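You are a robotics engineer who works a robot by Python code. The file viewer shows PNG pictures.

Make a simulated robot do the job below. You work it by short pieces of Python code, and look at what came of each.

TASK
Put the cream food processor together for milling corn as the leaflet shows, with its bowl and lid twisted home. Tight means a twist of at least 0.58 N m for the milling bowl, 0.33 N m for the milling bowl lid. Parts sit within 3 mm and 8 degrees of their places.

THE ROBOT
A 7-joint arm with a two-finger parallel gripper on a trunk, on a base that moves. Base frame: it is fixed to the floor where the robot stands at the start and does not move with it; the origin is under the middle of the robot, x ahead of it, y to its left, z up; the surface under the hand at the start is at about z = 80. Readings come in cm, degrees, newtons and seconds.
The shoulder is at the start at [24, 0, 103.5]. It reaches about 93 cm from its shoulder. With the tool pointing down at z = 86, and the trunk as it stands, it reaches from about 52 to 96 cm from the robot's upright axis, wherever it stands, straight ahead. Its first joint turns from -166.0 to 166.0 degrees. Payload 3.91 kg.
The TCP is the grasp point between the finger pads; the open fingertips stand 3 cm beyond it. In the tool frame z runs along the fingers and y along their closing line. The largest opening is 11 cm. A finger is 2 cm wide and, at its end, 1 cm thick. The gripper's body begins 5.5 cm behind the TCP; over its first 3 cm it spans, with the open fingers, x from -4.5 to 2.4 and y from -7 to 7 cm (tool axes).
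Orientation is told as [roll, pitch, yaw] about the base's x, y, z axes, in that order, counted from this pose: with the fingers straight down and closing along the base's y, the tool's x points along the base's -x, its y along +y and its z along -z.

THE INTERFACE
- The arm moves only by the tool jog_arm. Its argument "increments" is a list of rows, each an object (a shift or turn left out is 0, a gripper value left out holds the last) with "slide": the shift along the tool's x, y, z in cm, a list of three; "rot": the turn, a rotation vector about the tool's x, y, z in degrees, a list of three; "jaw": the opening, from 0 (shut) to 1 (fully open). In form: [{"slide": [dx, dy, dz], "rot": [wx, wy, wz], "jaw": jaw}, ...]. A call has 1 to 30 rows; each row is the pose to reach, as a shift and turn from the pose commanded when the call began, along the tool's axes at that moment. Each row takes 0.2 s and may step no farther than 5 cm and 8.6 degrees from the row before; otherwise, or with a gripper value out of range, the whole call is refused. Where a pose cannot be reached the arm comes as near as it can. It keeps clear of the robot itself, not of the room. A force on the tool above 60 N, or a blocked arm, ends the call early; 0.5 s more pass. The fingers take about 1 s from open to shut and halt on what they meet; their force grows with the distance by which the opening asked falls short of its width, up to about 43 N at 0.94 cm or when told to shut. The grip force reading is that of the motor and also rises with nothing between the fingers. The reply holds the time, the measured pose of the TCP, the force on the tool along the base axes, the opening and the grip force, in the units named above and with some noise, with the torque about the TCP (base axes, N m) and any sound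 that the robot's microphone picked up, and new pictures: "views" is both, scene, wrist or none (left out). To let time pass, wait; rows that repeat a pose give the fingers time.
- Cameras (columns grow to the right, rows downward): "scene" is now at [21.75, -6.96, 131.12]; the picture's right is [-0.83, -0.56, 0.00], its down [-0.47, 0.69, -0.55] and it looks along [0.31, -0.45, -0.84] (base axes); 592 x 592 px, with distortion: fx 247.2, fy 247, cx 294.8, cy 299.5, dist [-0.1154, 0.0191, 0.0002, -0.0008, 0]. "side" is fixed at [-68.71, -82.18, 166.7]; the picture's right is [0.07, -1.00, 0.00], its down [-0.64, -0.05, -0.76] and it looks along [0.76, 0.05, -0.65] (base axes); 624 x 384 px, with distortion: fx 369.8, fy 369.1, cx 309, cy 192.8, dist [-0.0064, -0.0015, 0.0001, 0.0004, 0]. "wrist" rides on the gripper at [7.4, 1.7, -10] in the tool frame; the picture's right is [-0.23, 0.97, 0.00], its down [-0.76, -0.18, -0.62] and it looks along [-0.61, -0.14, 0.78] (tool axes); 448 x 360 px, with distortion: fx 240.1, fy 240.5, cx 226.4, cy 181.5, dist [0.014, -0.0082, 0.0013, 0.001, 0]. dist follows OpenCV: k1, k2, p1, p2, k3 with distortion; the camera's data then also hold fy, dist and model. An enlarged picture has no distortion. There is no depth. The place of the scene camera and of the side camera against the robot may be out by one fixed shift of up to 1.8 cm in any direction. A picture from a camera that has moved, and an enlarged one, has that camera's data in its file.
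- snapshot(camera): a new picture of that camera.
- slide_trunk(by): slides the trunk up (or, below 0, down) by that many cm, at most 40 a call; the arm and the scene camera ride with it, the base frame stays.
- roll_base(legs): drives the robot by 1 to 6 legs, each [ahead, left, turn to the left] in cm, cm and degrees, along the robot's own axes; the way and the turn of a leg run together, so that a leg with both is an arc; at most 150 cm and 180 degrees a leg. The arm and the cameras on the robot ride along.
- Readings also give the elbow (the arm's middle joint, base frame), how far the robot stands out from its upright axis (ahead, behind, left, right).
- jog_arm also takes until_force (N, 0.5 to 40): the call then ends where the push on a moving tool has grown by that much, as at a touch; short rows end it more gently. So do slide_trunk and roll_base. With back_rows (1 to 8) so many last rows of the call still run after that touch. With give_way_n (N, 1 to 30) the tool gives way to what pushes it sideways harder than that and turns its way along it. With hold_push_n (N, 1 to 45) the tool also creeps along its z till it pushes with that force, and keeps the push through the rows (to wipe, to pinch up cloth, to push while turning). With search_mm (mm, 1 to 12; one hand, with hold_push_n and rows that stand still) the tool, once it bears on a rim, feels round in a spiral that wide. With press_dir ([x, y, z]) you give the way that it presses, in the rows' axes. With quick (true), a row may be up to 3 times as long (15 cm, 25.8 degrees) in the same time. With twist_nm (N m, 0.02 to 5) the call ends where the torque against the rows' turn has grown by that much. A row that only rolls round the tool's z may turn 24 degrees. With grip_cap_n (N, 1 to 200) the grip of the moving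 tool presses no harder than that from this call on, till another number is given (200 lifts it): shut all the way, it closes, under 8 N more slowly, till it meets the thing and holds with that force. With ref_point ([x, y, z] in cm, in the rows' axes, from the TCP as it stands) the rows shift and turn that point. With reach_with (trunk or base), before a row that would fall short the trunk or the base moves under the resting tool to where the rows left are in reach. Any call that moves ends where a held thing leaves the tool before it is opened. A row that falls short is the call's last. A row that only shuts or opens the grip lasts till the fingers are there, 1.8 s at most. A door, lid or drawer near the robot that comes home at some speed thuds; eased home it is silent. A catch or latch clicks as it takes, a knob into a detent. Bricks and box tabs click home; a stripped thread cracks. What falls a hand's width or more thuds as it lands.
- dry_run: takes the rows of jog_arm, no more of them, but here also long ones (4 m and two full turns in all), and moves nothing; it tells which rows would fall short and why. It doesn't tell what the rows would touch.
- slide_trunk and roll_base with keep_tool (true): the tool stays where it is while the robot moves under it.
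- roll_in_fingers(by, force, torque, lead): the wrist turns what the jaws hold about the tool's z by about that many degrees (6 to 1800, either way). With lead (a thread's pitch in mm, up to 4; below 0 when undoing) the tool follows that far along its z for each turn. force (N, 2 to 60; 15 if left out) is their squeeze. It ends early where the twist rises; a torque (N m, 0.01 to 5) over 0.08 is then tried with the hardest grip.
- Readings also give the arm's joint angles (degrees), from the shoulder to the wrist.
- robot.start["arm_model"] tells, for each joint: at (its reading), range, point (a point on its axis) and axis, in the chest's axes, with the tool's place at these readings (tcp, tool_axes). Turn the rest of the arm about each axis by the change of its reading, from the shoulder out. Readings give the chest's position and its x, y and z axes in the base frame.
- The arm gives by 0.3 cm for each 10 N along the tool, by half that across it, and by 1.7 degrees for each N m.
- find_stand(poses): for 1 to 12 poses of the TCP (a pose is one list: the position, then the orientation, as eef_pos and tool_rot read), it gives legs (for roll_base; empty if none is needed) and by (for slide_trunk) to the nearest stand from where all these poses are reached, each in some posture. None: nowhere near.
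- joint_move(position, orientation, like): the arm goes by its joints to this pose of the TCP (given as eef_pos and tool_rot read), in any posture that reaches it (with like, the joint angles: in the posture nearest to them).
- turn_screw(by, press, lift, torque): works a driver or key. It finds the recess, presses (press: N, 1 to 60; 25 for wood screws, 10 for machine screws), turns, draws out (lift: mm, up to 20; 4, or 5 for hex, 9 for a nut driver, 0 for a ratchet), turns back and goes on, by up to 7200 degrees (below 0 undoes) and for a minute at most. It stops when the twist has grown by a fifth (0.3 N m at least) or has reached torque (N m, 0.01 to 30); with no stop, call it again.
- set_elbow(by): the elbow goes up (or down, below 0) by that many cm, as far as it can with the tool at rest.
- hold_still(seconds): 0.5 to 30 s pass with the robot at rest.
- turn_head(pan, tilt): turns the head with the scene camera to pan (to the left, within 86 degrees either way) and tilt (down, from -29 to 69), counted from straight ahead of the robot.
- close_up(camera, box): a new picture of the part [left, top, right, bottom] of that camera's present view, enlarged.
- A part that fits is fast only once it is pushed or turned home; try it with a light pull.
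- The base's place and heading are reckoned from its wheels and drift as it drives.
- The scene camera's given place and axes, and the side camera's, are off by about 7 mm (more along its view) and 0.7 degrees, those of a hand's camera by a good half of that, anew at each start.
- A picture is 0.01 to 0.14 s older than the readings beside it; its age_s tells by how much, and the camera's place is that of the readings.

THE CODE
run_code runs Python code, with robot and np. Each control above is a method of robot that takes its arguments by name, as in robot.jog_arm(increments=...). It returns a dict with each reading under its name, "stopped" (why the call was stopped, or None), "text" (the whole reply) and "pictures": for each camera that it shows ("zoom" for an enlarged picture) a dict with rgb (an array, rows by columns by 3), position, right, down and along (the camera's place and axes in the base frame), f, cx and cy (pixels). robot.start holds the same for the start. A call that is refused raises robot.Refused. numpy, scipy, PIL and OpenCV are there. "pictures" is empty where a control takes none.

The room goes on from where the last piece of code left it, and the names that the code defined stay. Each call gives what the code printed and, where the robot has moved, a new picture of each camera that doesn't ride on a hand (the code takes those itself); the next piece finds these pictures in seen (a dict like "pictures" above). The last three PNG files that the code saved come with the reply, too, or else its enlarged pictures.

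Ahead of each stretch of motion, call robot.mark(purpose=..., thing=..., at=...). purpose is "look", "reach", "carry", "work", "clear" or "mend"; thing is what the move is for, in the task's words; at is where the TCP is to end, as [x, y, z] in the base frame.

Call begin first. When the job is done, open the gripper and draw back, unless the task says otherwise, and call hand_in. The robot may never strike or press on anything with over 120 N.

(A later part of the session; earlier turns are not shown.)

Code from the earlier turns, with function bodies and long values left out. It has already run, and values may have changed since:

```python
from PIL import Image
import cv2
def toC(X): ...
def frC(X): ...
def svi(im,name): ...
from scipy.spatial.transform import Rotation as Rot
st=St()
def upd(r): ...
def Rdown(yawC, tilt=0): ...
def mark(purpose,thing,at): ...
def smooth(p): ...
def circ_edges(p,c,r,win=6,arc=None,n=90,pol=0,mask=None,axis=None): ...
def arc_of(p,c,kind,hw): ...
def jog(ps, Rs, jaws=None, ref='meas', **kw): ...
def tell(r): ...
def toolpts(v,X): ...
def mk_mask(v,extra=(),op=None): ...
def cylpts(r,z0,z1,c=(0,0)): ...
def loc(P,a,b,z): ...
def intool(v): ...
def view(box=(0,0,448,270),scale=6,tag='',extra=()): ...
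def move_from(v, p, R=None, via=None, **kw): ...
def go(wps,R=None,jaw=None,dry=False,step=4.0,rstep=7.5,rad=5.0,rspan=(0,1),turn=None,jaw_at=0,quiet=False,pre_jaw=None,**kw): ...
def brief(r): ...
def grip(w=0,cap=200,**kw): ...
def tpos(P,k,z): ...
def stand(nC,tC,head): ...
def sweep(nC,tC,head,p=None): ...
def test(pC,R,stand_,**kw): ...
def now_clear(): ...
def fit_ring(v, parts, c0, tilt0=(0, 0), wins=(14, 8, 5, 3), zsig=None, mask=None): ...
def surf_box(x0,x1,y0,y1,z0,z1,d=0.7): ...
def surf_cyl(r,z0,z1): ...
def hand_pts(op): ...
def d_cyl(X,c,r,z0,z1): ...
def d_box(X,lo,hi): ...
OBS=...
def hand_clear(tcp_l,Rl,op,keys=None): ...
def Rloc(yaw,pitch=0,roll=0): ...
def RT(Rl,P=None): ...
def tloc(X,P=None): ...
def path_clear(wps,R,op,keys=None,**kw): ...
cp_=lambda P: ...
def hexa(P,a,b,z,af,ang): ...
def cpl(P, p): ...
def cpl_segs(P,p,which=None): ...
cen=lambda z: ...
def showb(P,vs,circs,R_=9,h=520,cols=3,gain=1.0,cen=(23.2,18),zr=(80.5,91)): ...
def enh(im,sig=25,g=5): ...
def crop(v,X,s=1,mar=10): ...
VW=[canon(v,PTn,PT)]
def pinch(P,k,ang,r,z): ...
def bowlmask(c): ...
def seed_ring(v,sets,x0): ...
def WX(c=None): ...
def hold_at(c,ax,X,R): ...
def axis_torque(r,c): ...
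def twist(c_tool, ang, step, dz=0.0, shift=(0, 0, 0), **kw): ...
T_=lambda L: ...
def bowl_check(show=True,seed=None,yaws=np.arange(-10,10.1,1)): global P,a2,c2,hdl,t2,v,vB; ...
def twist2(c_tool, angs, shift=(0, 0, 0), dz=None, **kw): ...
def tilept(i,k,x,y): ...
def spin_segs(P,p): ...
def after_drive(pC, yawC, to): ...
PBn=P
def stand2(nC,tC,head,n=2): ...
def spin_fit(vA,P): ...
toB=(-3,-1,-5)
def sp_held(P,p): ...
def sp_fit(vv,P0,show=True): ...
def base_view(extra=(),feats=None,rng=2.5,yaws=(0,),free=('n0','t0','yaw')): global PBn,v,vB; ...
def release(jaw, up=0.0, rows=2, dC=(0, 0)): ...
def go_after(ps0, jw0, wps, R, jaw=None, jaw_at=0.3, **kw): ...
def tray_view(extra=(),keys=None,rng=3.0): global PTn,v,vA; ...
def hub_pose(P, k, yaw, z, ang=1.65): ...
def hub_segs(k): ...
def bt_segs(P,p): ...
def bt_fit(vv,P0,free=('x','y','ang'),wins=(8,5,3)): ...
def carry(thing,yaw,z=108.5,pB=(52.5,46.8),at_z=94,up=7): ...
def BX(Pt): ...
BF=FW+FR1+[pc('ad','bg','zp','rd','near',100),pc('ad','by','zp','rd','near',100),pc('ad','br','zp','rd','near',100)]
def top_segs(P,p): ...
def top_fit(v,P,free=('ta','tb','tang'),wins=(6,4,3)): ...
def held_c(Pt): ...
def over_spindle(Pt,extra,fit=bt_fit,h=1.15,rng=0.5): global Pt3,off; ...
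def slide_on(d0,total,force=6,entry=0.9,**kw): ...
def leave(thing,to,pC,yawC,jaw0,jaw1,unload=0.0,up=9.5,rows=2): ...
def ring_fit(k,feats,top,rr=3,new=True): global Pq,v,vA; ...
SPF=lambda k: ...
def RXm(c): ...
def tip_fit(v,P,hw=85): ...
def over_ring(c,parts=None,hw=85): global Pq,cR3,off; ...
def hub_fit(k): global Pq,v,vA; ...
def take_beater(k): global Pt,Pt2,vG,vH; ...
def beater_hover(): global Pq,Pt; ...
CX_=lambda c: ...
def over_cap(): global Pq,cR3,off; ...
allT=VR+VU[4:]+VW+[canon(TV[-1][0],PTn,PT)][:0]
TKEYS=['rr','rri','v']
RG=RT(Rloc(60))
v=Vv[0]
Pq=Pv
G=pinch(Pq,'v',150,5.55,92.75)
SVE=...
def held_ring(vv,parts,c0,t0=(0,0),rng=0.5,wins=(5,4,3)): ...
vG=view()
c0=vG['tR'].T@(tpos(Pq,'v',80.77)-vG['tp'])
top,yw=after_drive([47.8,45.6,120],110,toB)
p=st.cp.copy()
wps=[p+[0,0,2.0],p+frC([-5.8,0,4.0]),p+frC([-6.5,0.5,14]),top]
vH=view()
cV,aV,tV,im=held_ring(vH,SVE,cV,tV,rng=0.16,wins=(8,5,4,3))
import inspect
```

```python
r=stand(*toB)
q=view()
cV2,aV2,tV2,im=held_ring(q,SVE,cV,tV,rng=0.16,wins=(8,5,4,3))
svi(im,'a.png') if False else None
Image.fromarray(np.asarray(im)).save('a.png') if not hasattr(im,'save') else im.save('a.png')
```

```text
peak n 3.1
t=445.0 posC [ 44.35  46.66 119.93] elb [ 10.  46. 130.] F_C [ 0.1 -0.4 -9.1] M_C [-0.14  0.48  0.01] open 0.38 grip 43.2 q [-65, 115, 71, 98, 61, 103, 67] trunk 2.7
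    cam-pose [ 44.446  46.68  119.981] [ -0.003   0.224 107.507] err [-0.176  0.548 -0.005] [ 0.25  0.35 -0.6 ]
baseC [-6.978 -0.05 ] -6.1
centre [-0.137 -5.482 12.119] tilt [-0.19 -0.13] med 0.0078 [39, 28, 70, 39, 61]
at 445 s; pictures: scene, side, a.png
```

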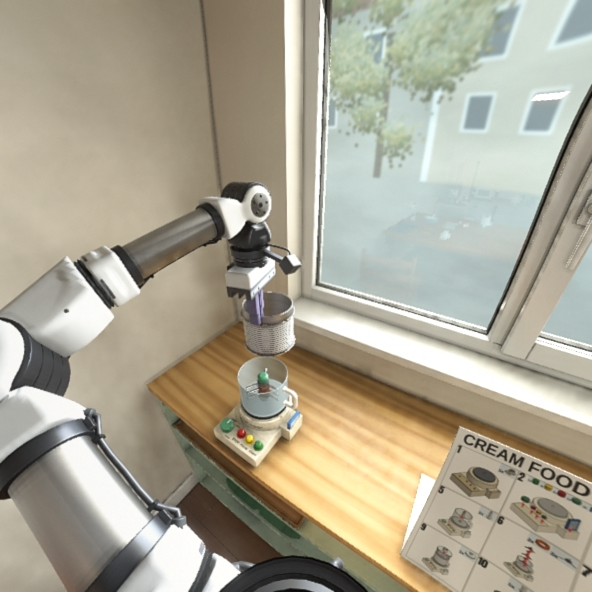

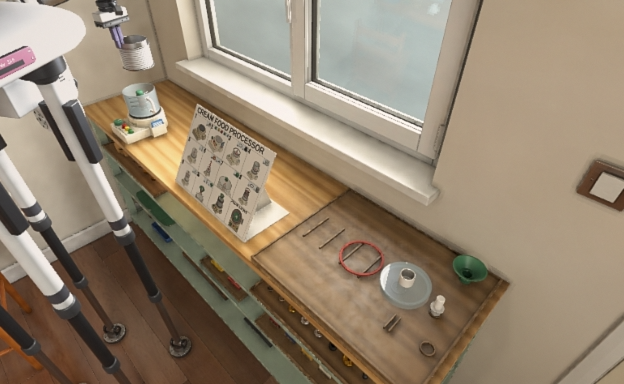

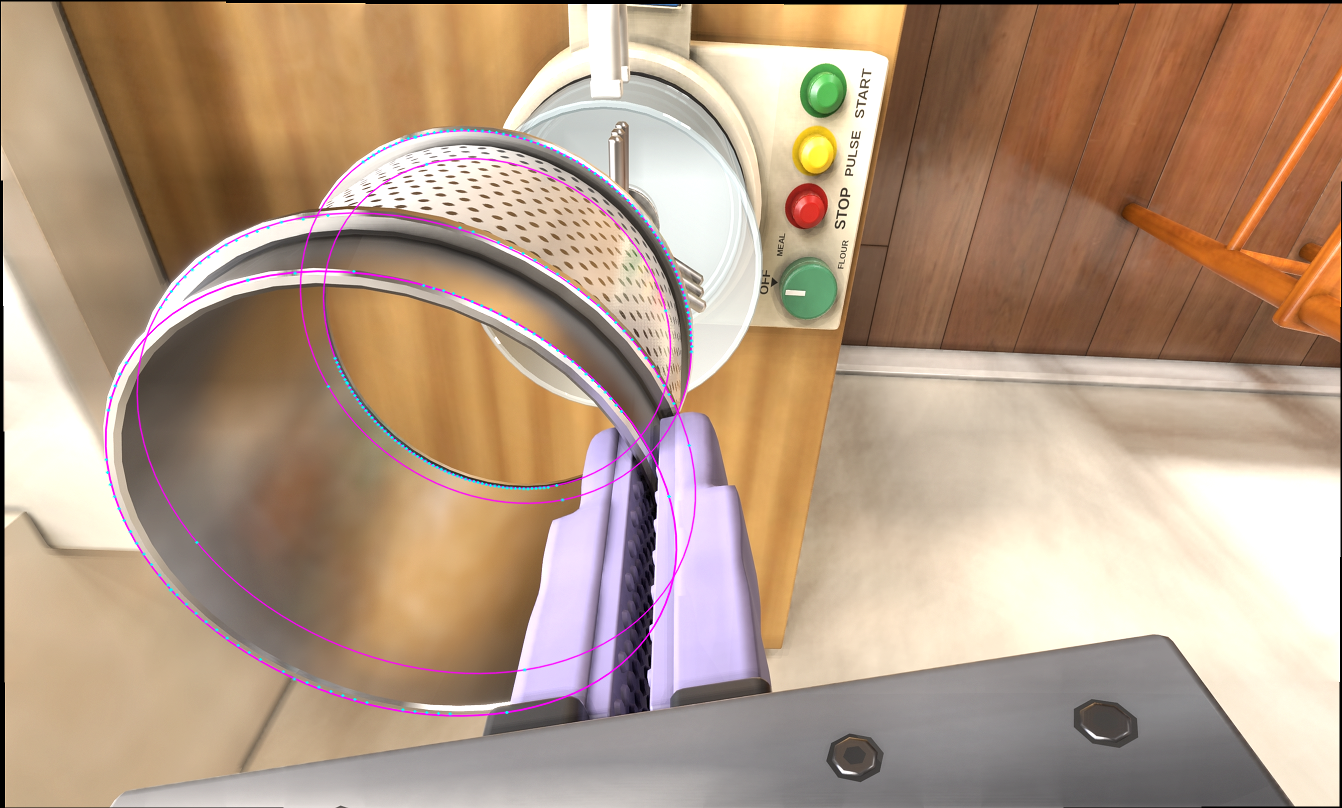

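```python
cV,aV,tV=cV2,aV2,tV2
def sieve_mask(): return [cylpts(6.3,cV[2]+0.1,cV[2]-8.6,c=cV[:2]), cylpts(5.85,cV[2]-8.5,cV[2]-10.4,c=cV[:2])]
print(PBn)
im=base_view(extra=sieve_mask(),rng=1.5)
print({k:round(PBn[k],3) for k in('n0','t0','yaw')})
svi(im,'a.png')
print([ (f[0](PBn)[0].round(2),round(f[0](PBn)[1],3)) for f in BF])
```

```text
{'n0': np.float64(47.412682460856374), 't0': np.float64(49.214900172116565), 'yaw': np.float64(1.9595199060266235), 'ad': np.float64(-10.396024114461184), 'bg': np.float64(-5.807576255801026), 'by': np.float64(-2.904517056606569), 'br': 0, 'rd': np.float64(1.255372872785483), 'zp': np.float64(84.20763130023394), 'rs': np.float64(0.30123953560193034), 'zs': np.float64(84.93068395801039), 'ak': np.float64(-11.070038175963434), 'bk': np.float64(4.4675343162898935), 'rsh': np.float64(0.3805172802105364), 'zsh': np.float64(89.71016188051604), 'rp': np.float64(5.581208806750643), 'zpl': np.float64(88.7007656682736), 'zh': np.float64(87.81097586991062), 'rh': np.float64(7.12204661553094), 'zh2': np.float64(87.83358658944255), 'zbt': np.float64(85.33763130023394), 'zkt': np.float64(85.69763130023394), 'sa': np.float64(0.04523811909256804), 'sb': np.float64(-9.506011428061381), 'sz': np.float64(84.9423142134187), 'sl': np.float64(5.214742766880453), 'sw': np.float64(0.9945397237857649), 'zr0': 87.95, 'zr1': 88.33, 'Rr': 6.588, 'zw': np.float64(97.94357761244123), 'rwo': 6.53, 'rwi': 6.27}
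coarse [ 3.89 -0.7  -0.2   0.  ]
{'n0': 46.806, 't0': 49.062, 'yaw': 1.898} 
D [[0.0, 0.0, 0.03, -0.05, -0.1, 0.0]] G [] mount  med 0.0067 426
{'n0': np.float64(46.806), 't0': np.float64(49.062), 'yaw': np.float64(1.898)}
[(array([67.6 ,  5.29, 97.94]), 6.53), (array([67.6 ,  5.29, 97.94]), 6.27), (array([67.6 ,  5.29, 87.95]), 6.588), (array([55.9 ,  7.52, 84.21]), np.float64(1.255)), (array([57.77,  9.75, 84.21]), np.float64(1.255)), (array([59.63, 11.97, 84.21]), np.float64(1.255))]
at 445 s; pictures: a.png
```

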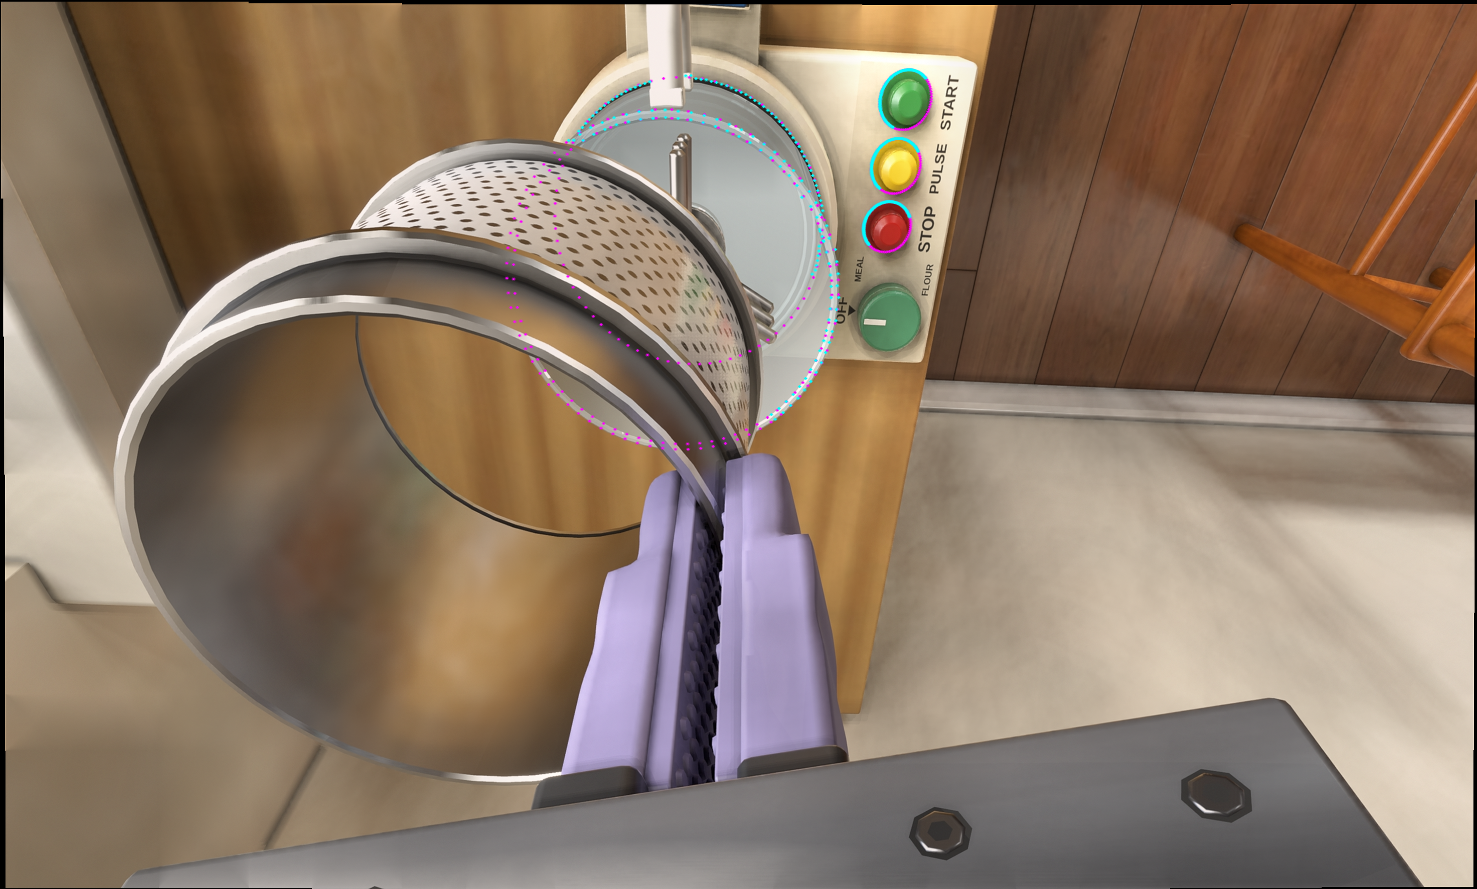

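```python
p,R=hold_at(cV,aV,loc(PBn,0,0,99.3),v['tR'])
print(toC(p),toC(v['tp']))
mark('carry','sieve',p+[0,0,-10])
move_from(v,p,R,via=[p+[0,0,3.5]],step=2.0)
q=view()
cV2,aV2,tV2,im1=held_ring(q,SVE,cV,tV,rng=0.16,wins=(8,5,4,3))
cV,aV,tV=cV2,aV2,tV2
im=base_view(extra=sieve_mask(),rng=0.5)
svi(im,'a.png')
print('foot',toC(toolpts(v,cV)),'bowl',toC(loc(PBn,0,0,98)),'axis',v['tR']@aV)
```

```text
[ 41.588  47.245 111.4  ] [ 44.409  46.671 119.995]
t=447.2 posC [ 41.11  47.11 111.29] elb [  5.  48. 126.] F_C [-0.6 -0.  -9.3] M_C [-0.12  0.47 -0.01] open 0.38 grip 42.7 q [-72, 108, 75, 110, 68, 97, 66] trunk 2.7
    cam-pose [ 41.22   47.112 111.453] [  0.06   -0.114 107.585] err [-0.58   0.406  0.061] [ 0.3   0.49 -0.52]
centre [-0.129 -5.478 12.122] tilt [-0.41  0.16] med 0.0075 [44, 51, 69, 52, 61]
coarse [ 3.35 -0.3  -0.1   0.  ]
{'n0': 46.558, 't0': 48.983, 'yaw': 1.992} 
D [[0.0, 0.0, -0.06, -0.0, -0.11, -0.0]] G [] mount  med 0.0051 383
foot [46.359 48.924 99.214] bowl [46.558 48.983 98.   ] axis [ 0.004 -0.008  1.   ]
at 447 s; pictures: scene, side, a.png
```

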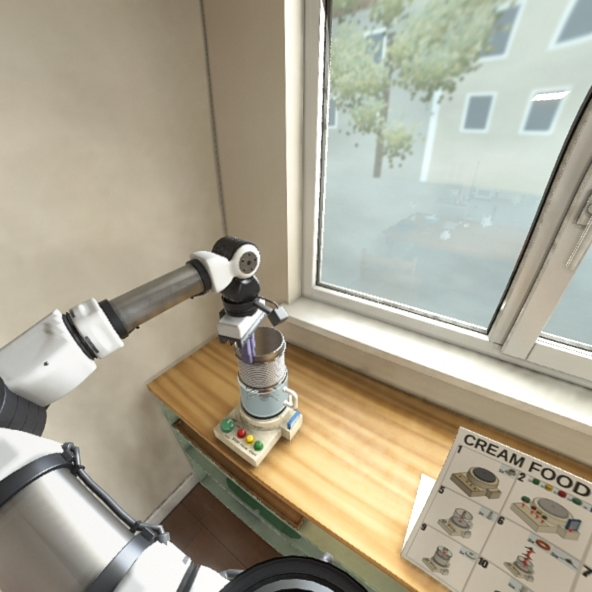

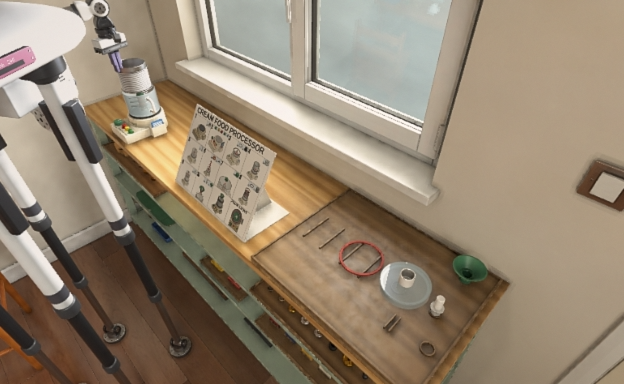

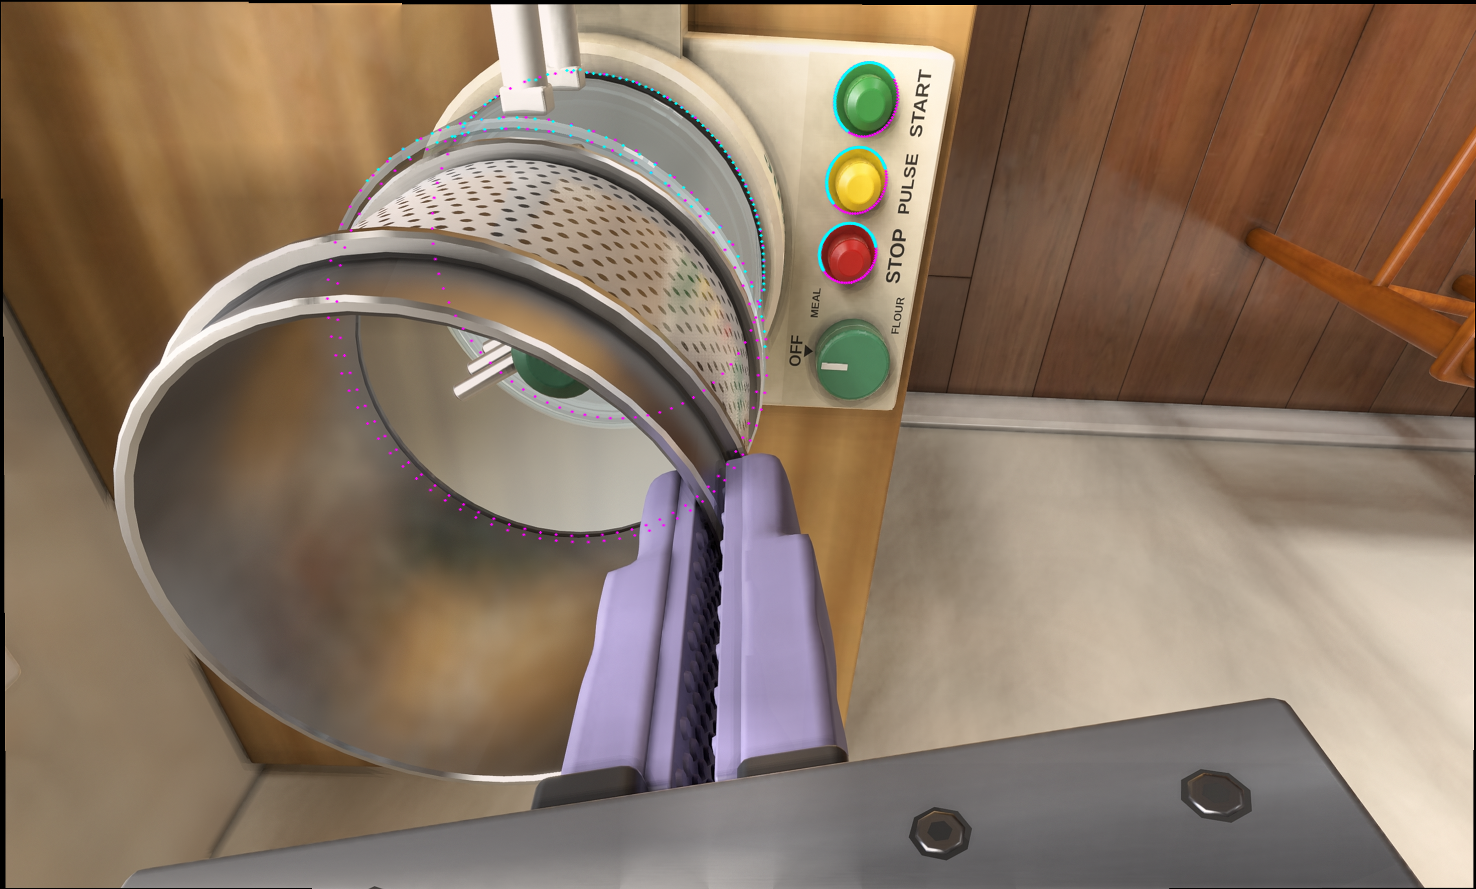

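```python
p,R=hold_at(cV,aV,loc(PBn,0,0,99.2),v['tR']); print(toC(p-v['tp']), Rot.from_matrix(R@v['tR'].T).as_rotvec(degrees=True))
```

```text
[ 0.104  0.099 -0.05 ] [-0.442 -0.208 -0.   ]
at 447 s; pictures: none, as the robot has not moved
```

```python
dp=p-v['tp']+frC([0.04,0,0]);Rn=R@v['tR'].T@st.cR
zs=[0.3,0.6,0.85,1.05,1.25,1.45,1.65,1.9,2.3,2.8,3.3,3.8,4.3,4.8]
ps=[st.cp+dp+[0,0,-z]+frC([0.02*max(0,z-1.5),0,0]) for z in zs]
r=jog(ps,[Rn]*len(ps),ref='cmd',until_force=5);tell(r);print(r['stopped'],r.get('heard'))
q=view()
cV2,aV2,tV2,im1=held_ring(q,[SVE[0],SVE[1],SVE[3],SVE[4]],cV,tV,rng=0.16,wins=(8,5,4,3))
im=base_view(extra=[cylpts(6.2,cV[2]-4.0,cV[2]-8.6,c=cV[:2]),sieve_mask()[1]],rng=0.4)
svi(im,'a.png')
print('foot',toC(toolpts(v,cV2)),'bowl',toC(loc(PBn,0,0,98)),'axis',v['tR']@aV2)
```

```text
t=449.2 posC [ 41.57  47.31 110.11] elb [  5.  48. 126.] F_C [-1.1  0.1 -7.8] M_C [-0.16  0.46 -0.02] open 0.38 grip 43.1 q [-72, 107, 76, 111, 69, 96, 66] trunk 2.7
   STOP: stopped in row 7: the force on the tool changed by as much as was asked; the commanded pose now lies on the row's line, as far along as the tool got {}
    cam-pose [ 41.508  47.235 110.229] [ -0.556   0.218 107.667] err [0. 0. 0.] [0. 0. 0.]
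stopped in row 7: the force on the tool changed by as much as was asked; the commanded pose now lies on the row's line, as far along as the tool got None
centre [-0.158 -5.589 12.173] tilt [-0.07  0.23] med 0.0088 [45, 50, 46, 62]
coarse [3.62 0.2  0.1  0.  ]
{'n0': 46.735, 't0': 49.076, 'yaw': 2.022} 
D [[0.0, 0.0, 0.0, 0.02, -0.04, 0.0]] G [] mount  med 0.0053 413
foot [46.941 49.111 98.067] bowl [46.735 49.076 98.   ] axis [-0.009  0.003  1.   ]
at 449 s; pictures: scene, side, a.png
```

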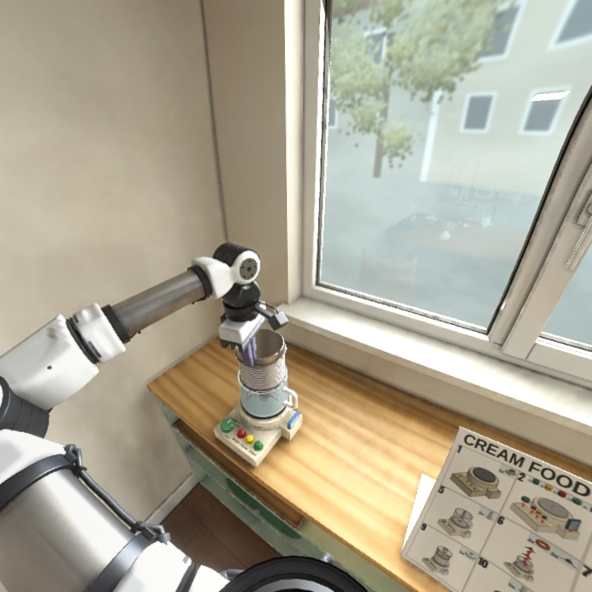

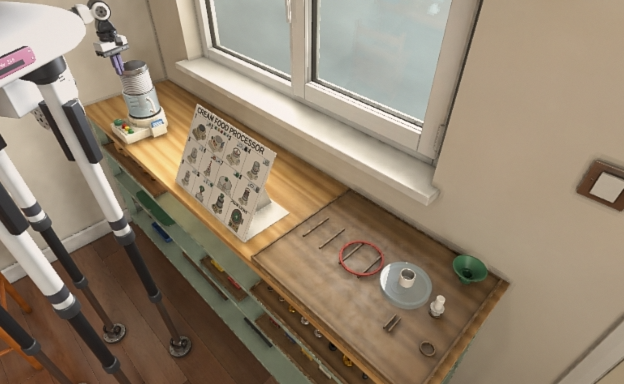

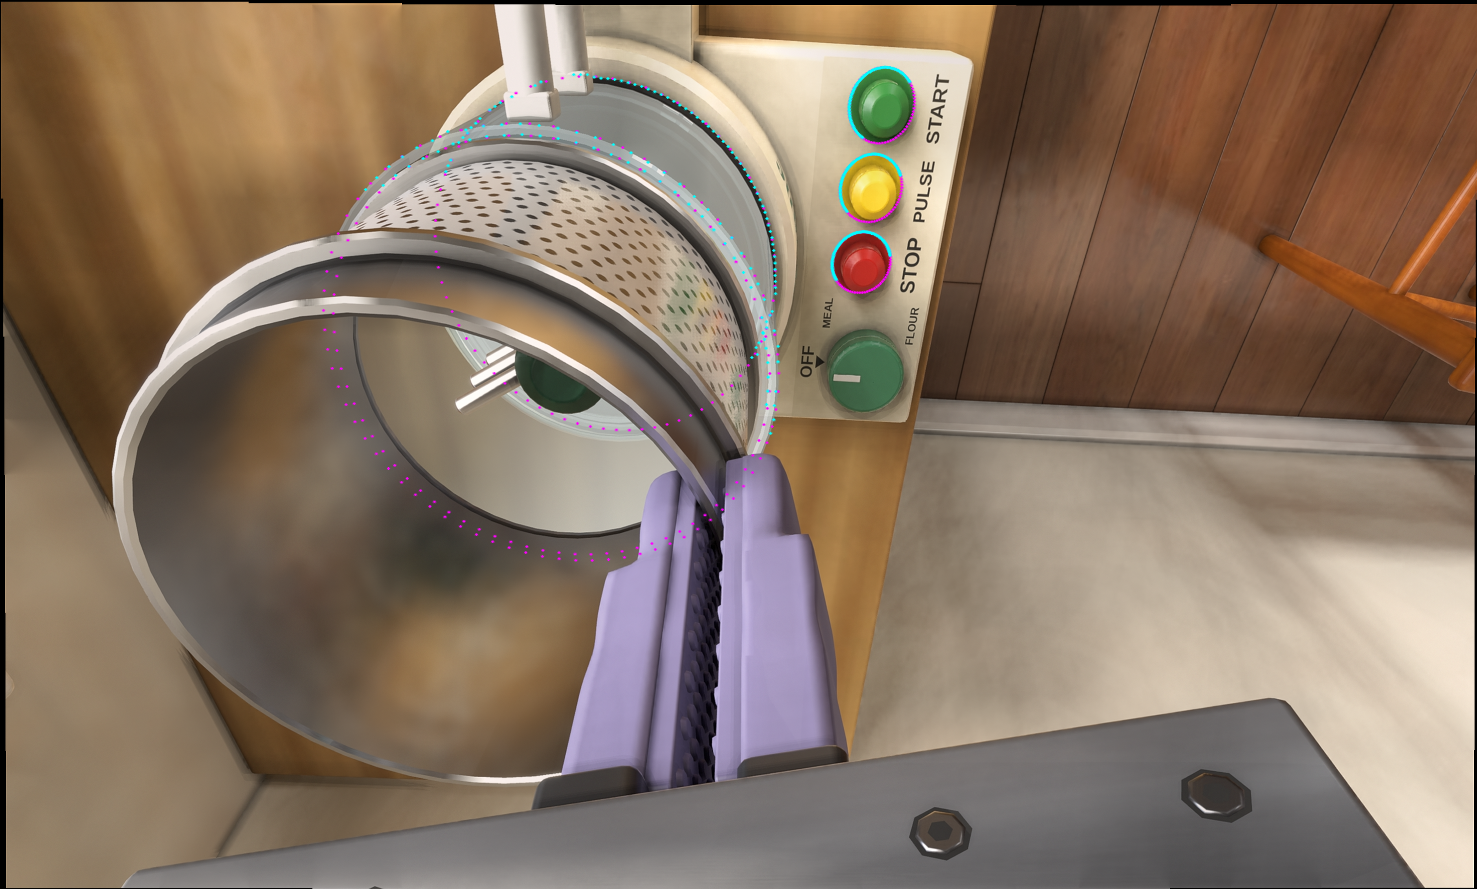

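```python
r=upd(robot.hold_still(seconds=0.6));brief(r)
q=view()
cV2,aV2,tV2,im1=held_ring(q,SVE,cV,tV,rng=0.16,wins=(8,5,4,3))
im=base_view(extra=[cylpts(6.1,cV[2],cV[2]-8.6,c=cV2[:2]),sieve_mask()[1]],rng=0.4)
print('foot',toC(toolpts(v,cV2)),'bowl',toC(loc(PBn,0,0,98)),'axis',v['tR']@aV2)
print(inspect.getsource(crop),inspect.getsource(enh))
svi(np.ascontiguousarray(q['rgb'][150:900,550:1500]).astype(np.uint8),'a.png');svi(im1,'b.png')
```

```text
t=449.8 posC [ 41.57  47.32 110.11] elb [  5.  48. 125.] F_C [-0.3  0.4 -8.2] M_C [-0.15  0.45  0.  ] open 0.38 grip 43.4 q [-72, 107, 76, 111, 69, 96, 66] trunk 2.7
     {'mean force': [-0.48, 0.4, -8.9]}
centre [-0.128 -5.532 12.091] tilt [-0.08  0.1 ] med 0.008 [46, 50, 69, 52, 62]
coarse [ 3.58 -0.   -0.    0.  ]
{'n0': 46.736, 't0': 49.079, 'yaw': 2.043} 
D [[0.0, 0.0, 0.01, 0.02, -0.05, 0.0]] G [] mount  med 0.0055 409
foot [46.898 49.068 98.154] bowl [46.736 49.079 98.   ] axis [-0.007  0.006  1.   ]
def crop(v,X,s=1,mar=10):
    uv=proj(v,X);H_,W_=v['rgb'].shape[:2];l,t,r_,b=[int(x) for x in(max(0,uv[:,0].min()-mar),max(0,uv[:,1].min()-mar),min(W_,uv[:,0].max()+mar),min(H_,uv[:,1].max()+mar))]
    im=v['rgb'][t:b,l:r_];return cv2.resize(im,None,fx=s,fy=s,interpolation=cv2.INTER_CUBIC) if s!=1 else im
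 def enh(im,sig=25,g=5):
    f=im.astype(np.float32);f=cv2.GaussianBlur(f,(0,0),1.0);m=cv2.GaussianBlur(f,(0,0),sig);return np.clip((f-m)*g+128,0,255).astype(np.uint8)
at 450 s; pictures: scene, side, a.png, b.png
```

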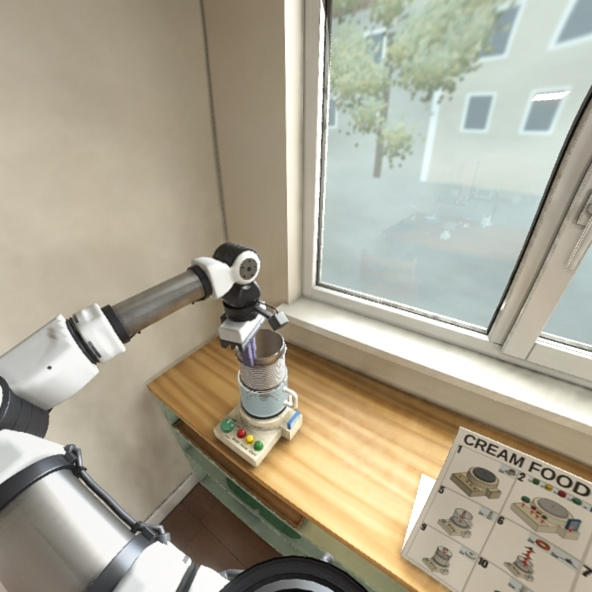

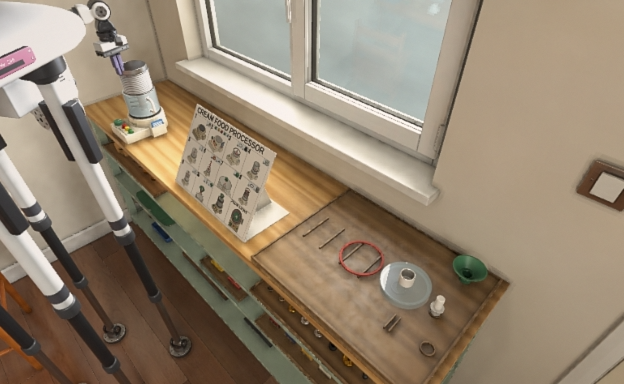

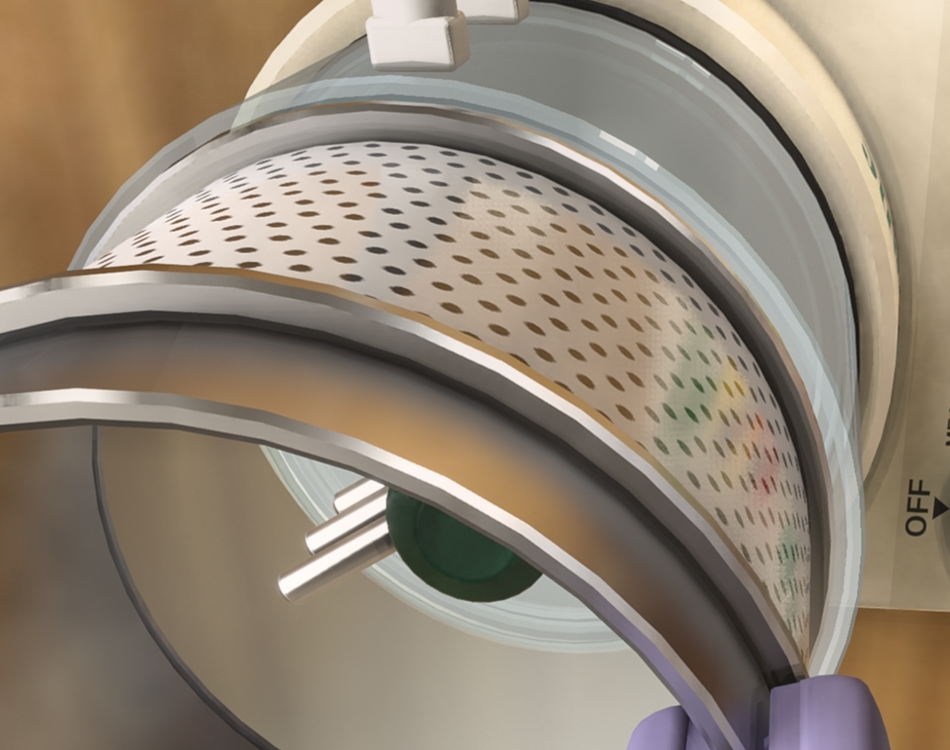

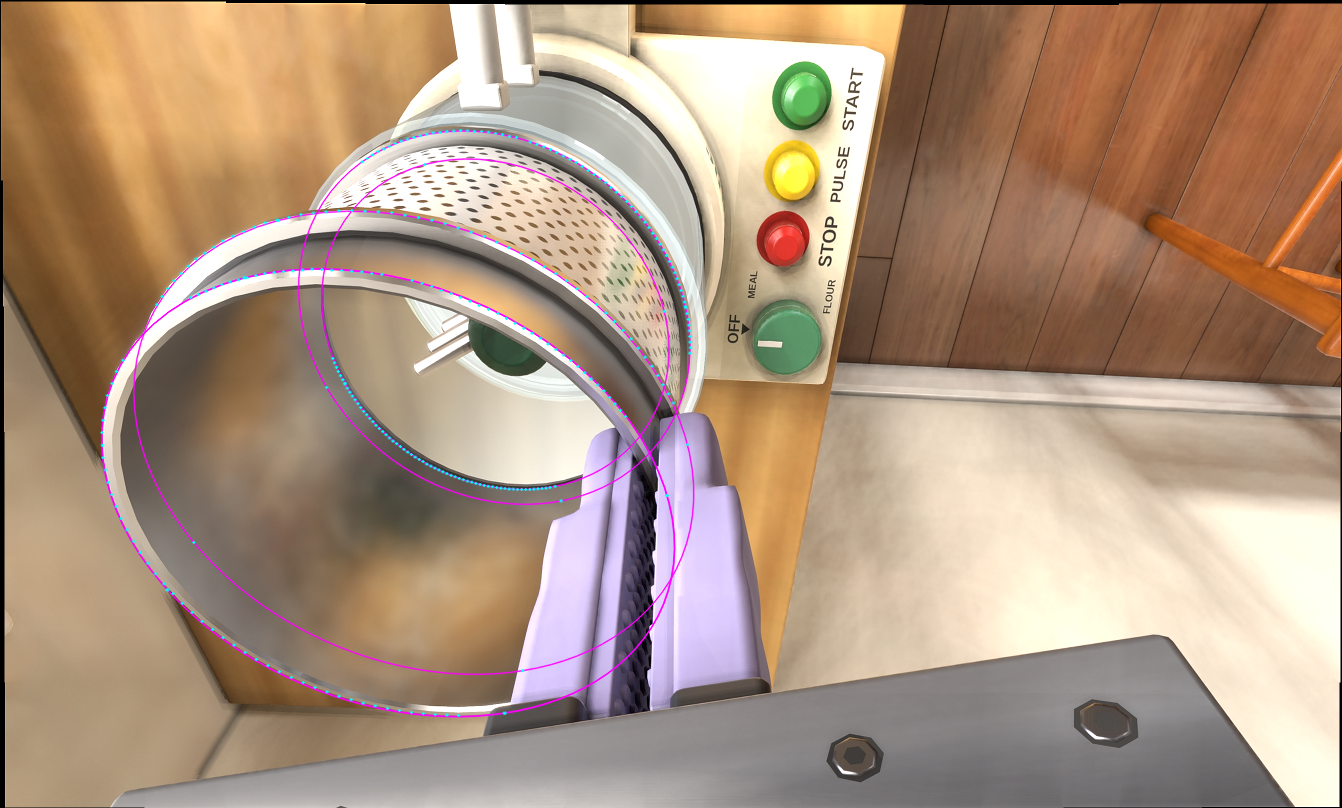

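```python
cV,aV,tV=cV2,aV2,tV2
dp=frC([-0.2,0,0])
zs=[-0.05,0.0,0.12,0.25,0.4,0.55,0.8,1.2,1.7,2.2,2.7,3.2]
ps=[st.cp+dp+[0,0,-z] for z in zs]
r=jog(ps,[st.cR]*len(ps),ref='cmd',until_force=5);tell(r);print(r['stopped'],r.get('heard'))
q=view()
cV2,aV2,tV2,im1=held_ring(q,SVE,cV,tV,rng=0.16,wins=(8,5,4,3))
im=base_view(extra=[cylpts(6.15,cV[2]-3.5,cV[2]-8.6,c=cV[:2]),sieve_mask()[1]],rng=0.4)
svi(im,'a.png')
print('foot',toC(toolpts(v,cV2)),'bowl',toC(loc(PBn,0,0,98)),'axis',v['tR']@aV2)
```

```text
t=452.6 posC [ 41.46  47.21 106.98] elb [  5.  48. 124.] F_C [-0.5  0.5 -9.2] M_C [-0.04  0.51 -0.01] open 0.38 grip 42.9 q [-72, 105, 79, 113, 72, 93, 65] trunk 2.7
    cam-pose [ 41.549  47.21  106.922] [ -0.417   0.083 107.697] err [ 0.242 -0.025 -0.107] [0.18 0.07 0.03]
None None
centre [-0.134 -5.523 12.147] tilt [-0.22  0.12] med 0.0121 [46, 43, 63, 52, 62]
coarse [ 3.54 -0.   -0.1   0.  ]
{'n0': 46.74, 't0': 49.018, 'yaw': 1.915} 
D [[0.0, 0.0, 0.0, 0.03, -0.09, 0.0]] G [] mount  med 0.0053 394
foot [46.834 49.041 94.846] bowl [46.74  49.018 98.   ] axis [-0.005  0.     1.   ]
at 453 s; pictures: scene, side, a.png
```

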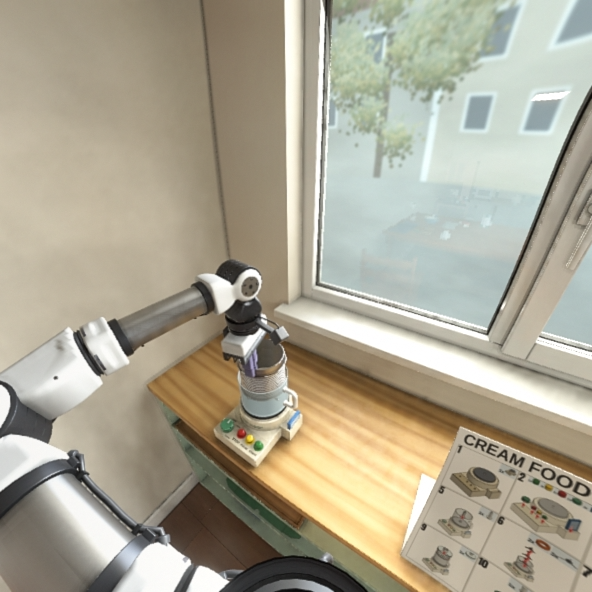

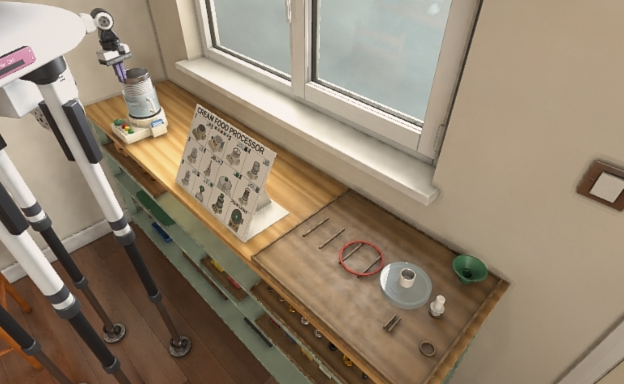

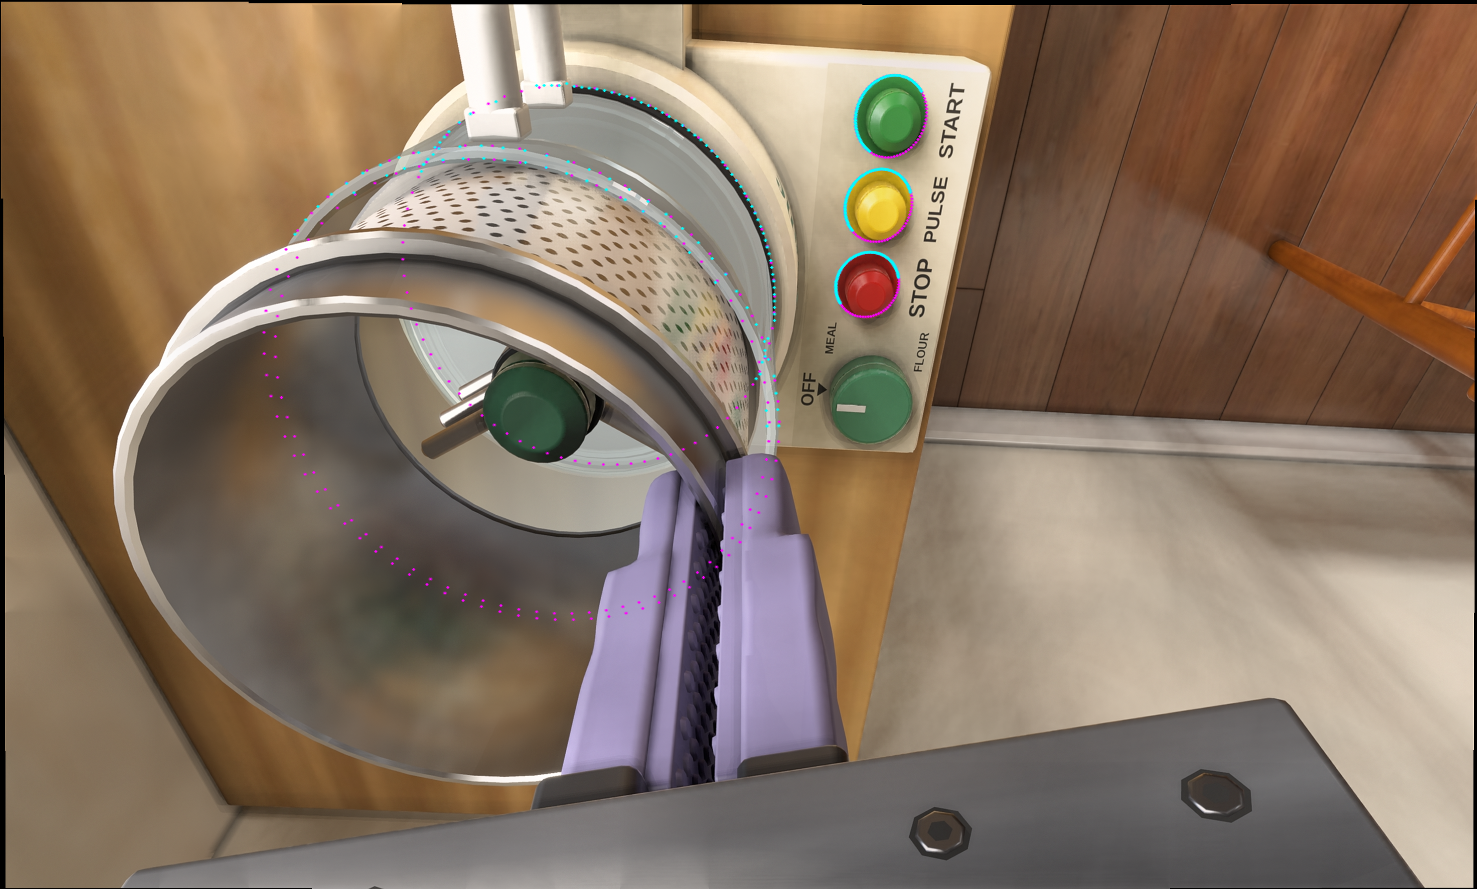

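```python
cV,aV,tV=cV2,aV2,tV2
zs=list(np.arange(0.48,4.5,0.48))+list(4.32+np.arange(1,12)*0.16)
ps=[st.cp+frC([-0.04*min(1,z/2),0,0])+[0,0,-z] for z in zs]
r=jog(ps,[st.cR]*len(ps),ref='cmd',until_force=10);tell(r);print(r['stopped'],r.get('heard'))
q=view()
cV2,aV2,tV2,im1=held_ring(q,[SVE[0],SVE[1],SVE[3],SVE[4]],cV,tV,rng=0.16,wins=(8,5,4,3))
im=base_view(extra=[cylpts(6.1,cV[2]-8.2,cV[2]-8.6,c=cV[:2]),sieve_mask()[1]],rng=0.4)
svi(im,'a.png')
print('foot',toC(toolpts(v,cV2)),'bowl',toC(loc(PBn,0,0,98)),'axis',v['tR']@aV2)
```

```text
t=457.4 posC [ 41.37  47.2  101.34] elb [  5.  49. 121.] F_C [ 1.1 -0.1 -7.5] M_C [-0.12  0.42  0.03] open 0.38 grip 43.7 q [-72, 101, 85, 116, 78, 89, 64] trunk 2.7
   STOP: stopped in row 20: the force on the tool changed by as much as was asked; the commanded pose now lies on the row's line, as far along as the tool got {}
    cam-pose [ 41.401  47.225 101.47 ] [ -0.427   0.099 107.61 ] err [0. 0. 0.] [0. 0. 0.]
stopped in row 20: the force on the tool changed by as much as was asked; the commanded pose now lies on the row's line, as far along as the tool got None
centre [-0.152 -5.559 12.186] tilt [-0.23  0.2 ] med 0.0116 [46, 45, 47, 43]
coarse [ 3.29 -0.1  -0.    0.  ]
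{'n0': 46.642, 't0': 49.014, 'yaw': 1.964} 
D [[0.0, 0.0, -0.03, 0.03, -0.09, 0.0]] G [] mount  med 0.0041 384
foot [46.744 49.065 89.255] bowl [46.642 49.014 98.   ] axis [-0.005 -0.001  1.   ]
at 457 s; pictures: scene, side, a.png
```

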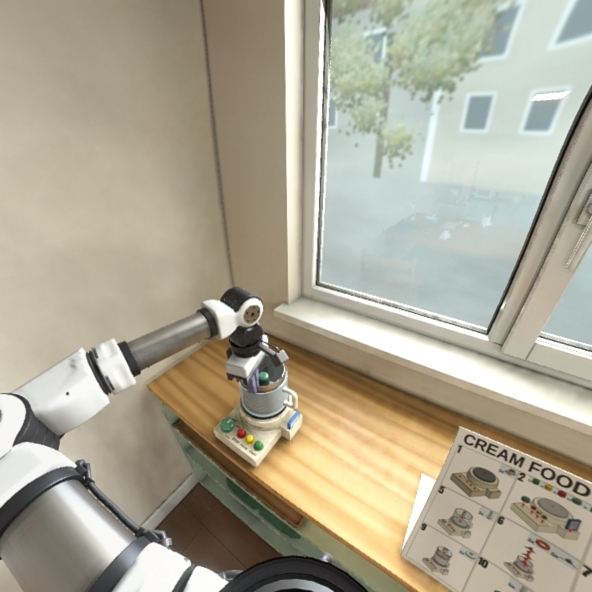

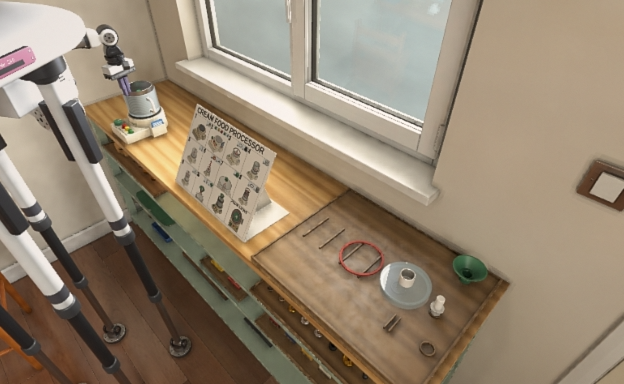

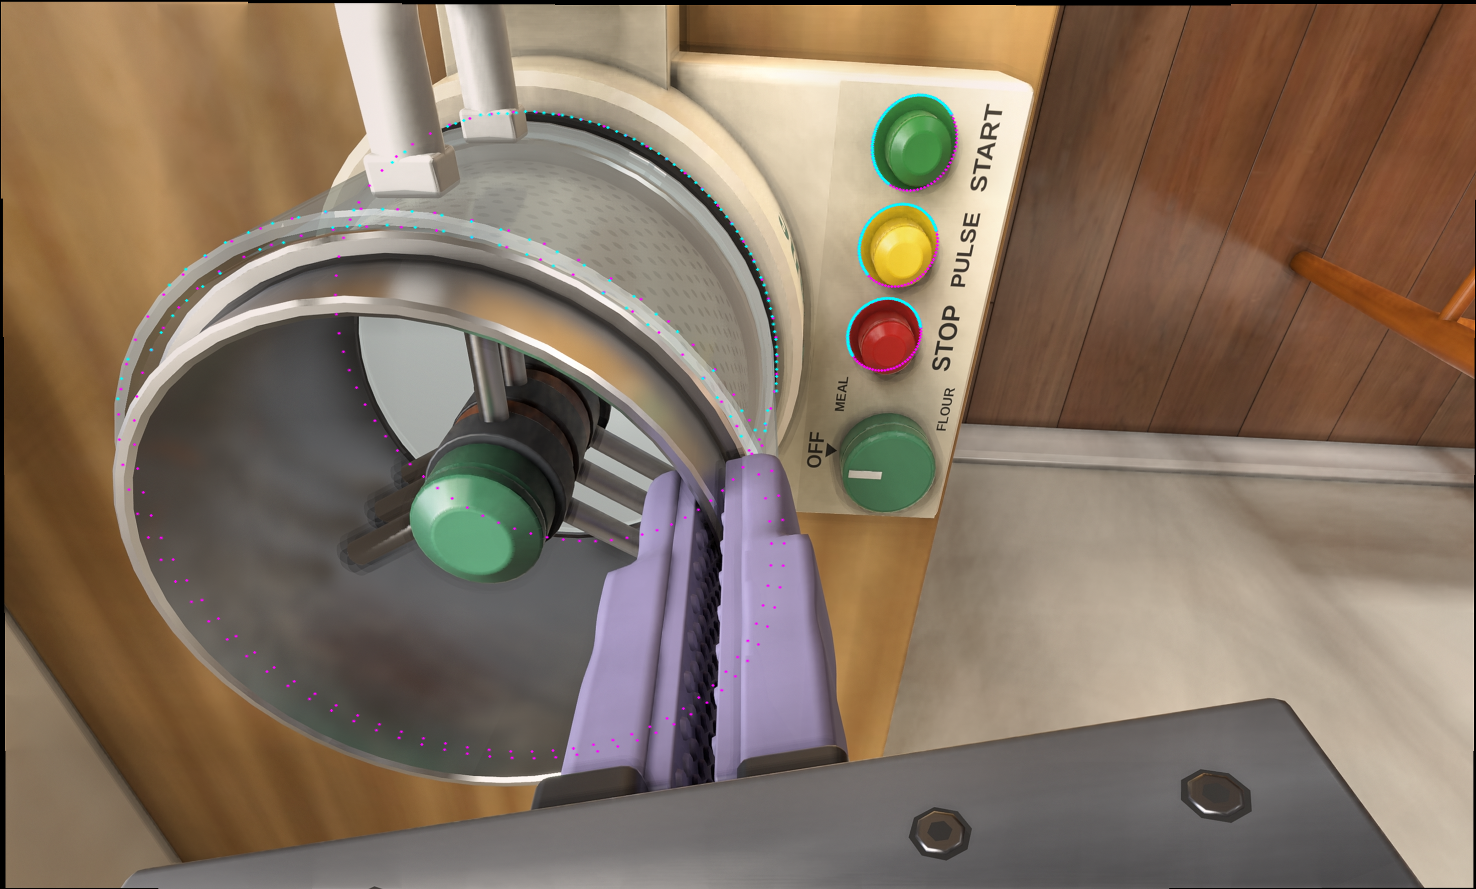

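```python
print(OBS.keys()); print(len(allT))
for s_ in [(-5,-40,-69),(-3,-45,-57),(-3,-50,-50)]:
    for ang in (180,150,120,210):
        a=np.radians(ang);p=[55+8.73+6.11*np.cos(a),-72+3.99+6.11*np.sin(a),84.9]
        print(ang,end=' ');test(p,Rdown(ang-90),s_)
ims=[cv2.resize(x['rgb'].astype(np.uint8),(840,506),interpolation=cv2.INTER_AREA) for x in VW]
svi(np.vstack([np.hstack(ims[:2]),np.hstack((ims[2:]+[ims[0]*0]*2)[:2])]),'a.png')
```

```text
dict_keys(['wall', 'sill', 'sieve', 'funnel', 'lid', 'pusher', 'spindle', 'bowl'])
14
180 (-5, -40, -69) q [-61, 88, 102, 113, 96, 80, 10] err 0.00 elbow [ 48. -34. 112.] {'upper': 4.8, 'fore': 3.6, 'hand': 21.4, 'cam': 33.6}
150 (-5, -40, -69) q [-65, 89, 102, 114, 96, 80, 44] err 0.00 elbow [ 47. -31. 112.] {'upper': 6.0, 'fore': 3.4, 'hand': 18.4, 'cam': 28.3}
120 (-5, -40, -69) q [-67, 89, 102, 111, 96, 79, 79] err 0.00 elbow [ 46. -30. 112.] {'upper': 6.7, 'fore': 2.6, 'hand': 16.3, 'cam': 22.4}
210 (-5, -40, -69) q [-56, 88, 102, 109, 95, 79, -21] err 0.00 elbow [ 50. -37. 112.] {'upper': 3.6, 'fore': 3.5, 'hand': 24.5, 'cam': 37.1}
180 (-3, -45, -57) q [-51, 88, 103, 120, 98, 80, 5] err 0.00 elbow [ 51. -33. 112.] {'upper': 2.0, 'fore': 1.3, 'hand': 21.4, 'cam': 33.6}
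150 (-3, -45, -57) q [-56, 88, 103, 121, 98, 80, 39] err 0.00 elbow [ 50. -31. 112.] {'upper': 3.3, 'fore': 1.4, 'hand': 18.4, 'cam': 28.3}
120 (-3, -45, -57) q [-58, 88, 102, 118, 97, 80, 74] err 0.00 elbow [ 49. -29. 112.] {'upper': 4.2, 'fore': 0.8, 'hand': 16.3, 'cam': 22.4}
210 (-3, -45, -57) q [-46, 88, 102, 116, 97, 80, -27] err 0.00 elbow [ 53. -36. 112.] {'upper': 0.9, 'fore': 1.0, 'hand': 24.5, 'cam': 37.1}
180 (-3, -50, -50) q [-48, 88, 103, 123, 99, 80, 6] err 0.00 elbow [ 51. -33. 112.] {'upper': 2.5, 'fore': 1.8, 'hand': 21.4, 'cam': 33.6}
150 (-3, -50, -50) q [-52, 88, 103, 123, 99, 80, 40] err 0.00 elbow [ 49. -31. 112.] {'upper': 4.0, 'fore': 2.0, 'hand': 18.4, 'cam': 28.3}
120 (-3, -50, -50) q [-55, 88, 103, 120, 98, 80, 75] err 0.00 elbow [ 48. -30. 112.] {'upper': 5.0, 'fore': 1.4, 'hand': 16.3, 'cam': 22.4}
210 (-3, -50, -50) q [-42, 88, 102, 119, 98, 80, -26] err 0.00 elbow [ 52. -36. 112.] {'upper': 1.2, 'fore': 1.3, 'hand': 24.5, 'cam': 37.1}
at 457 s; pictures: a.png
```

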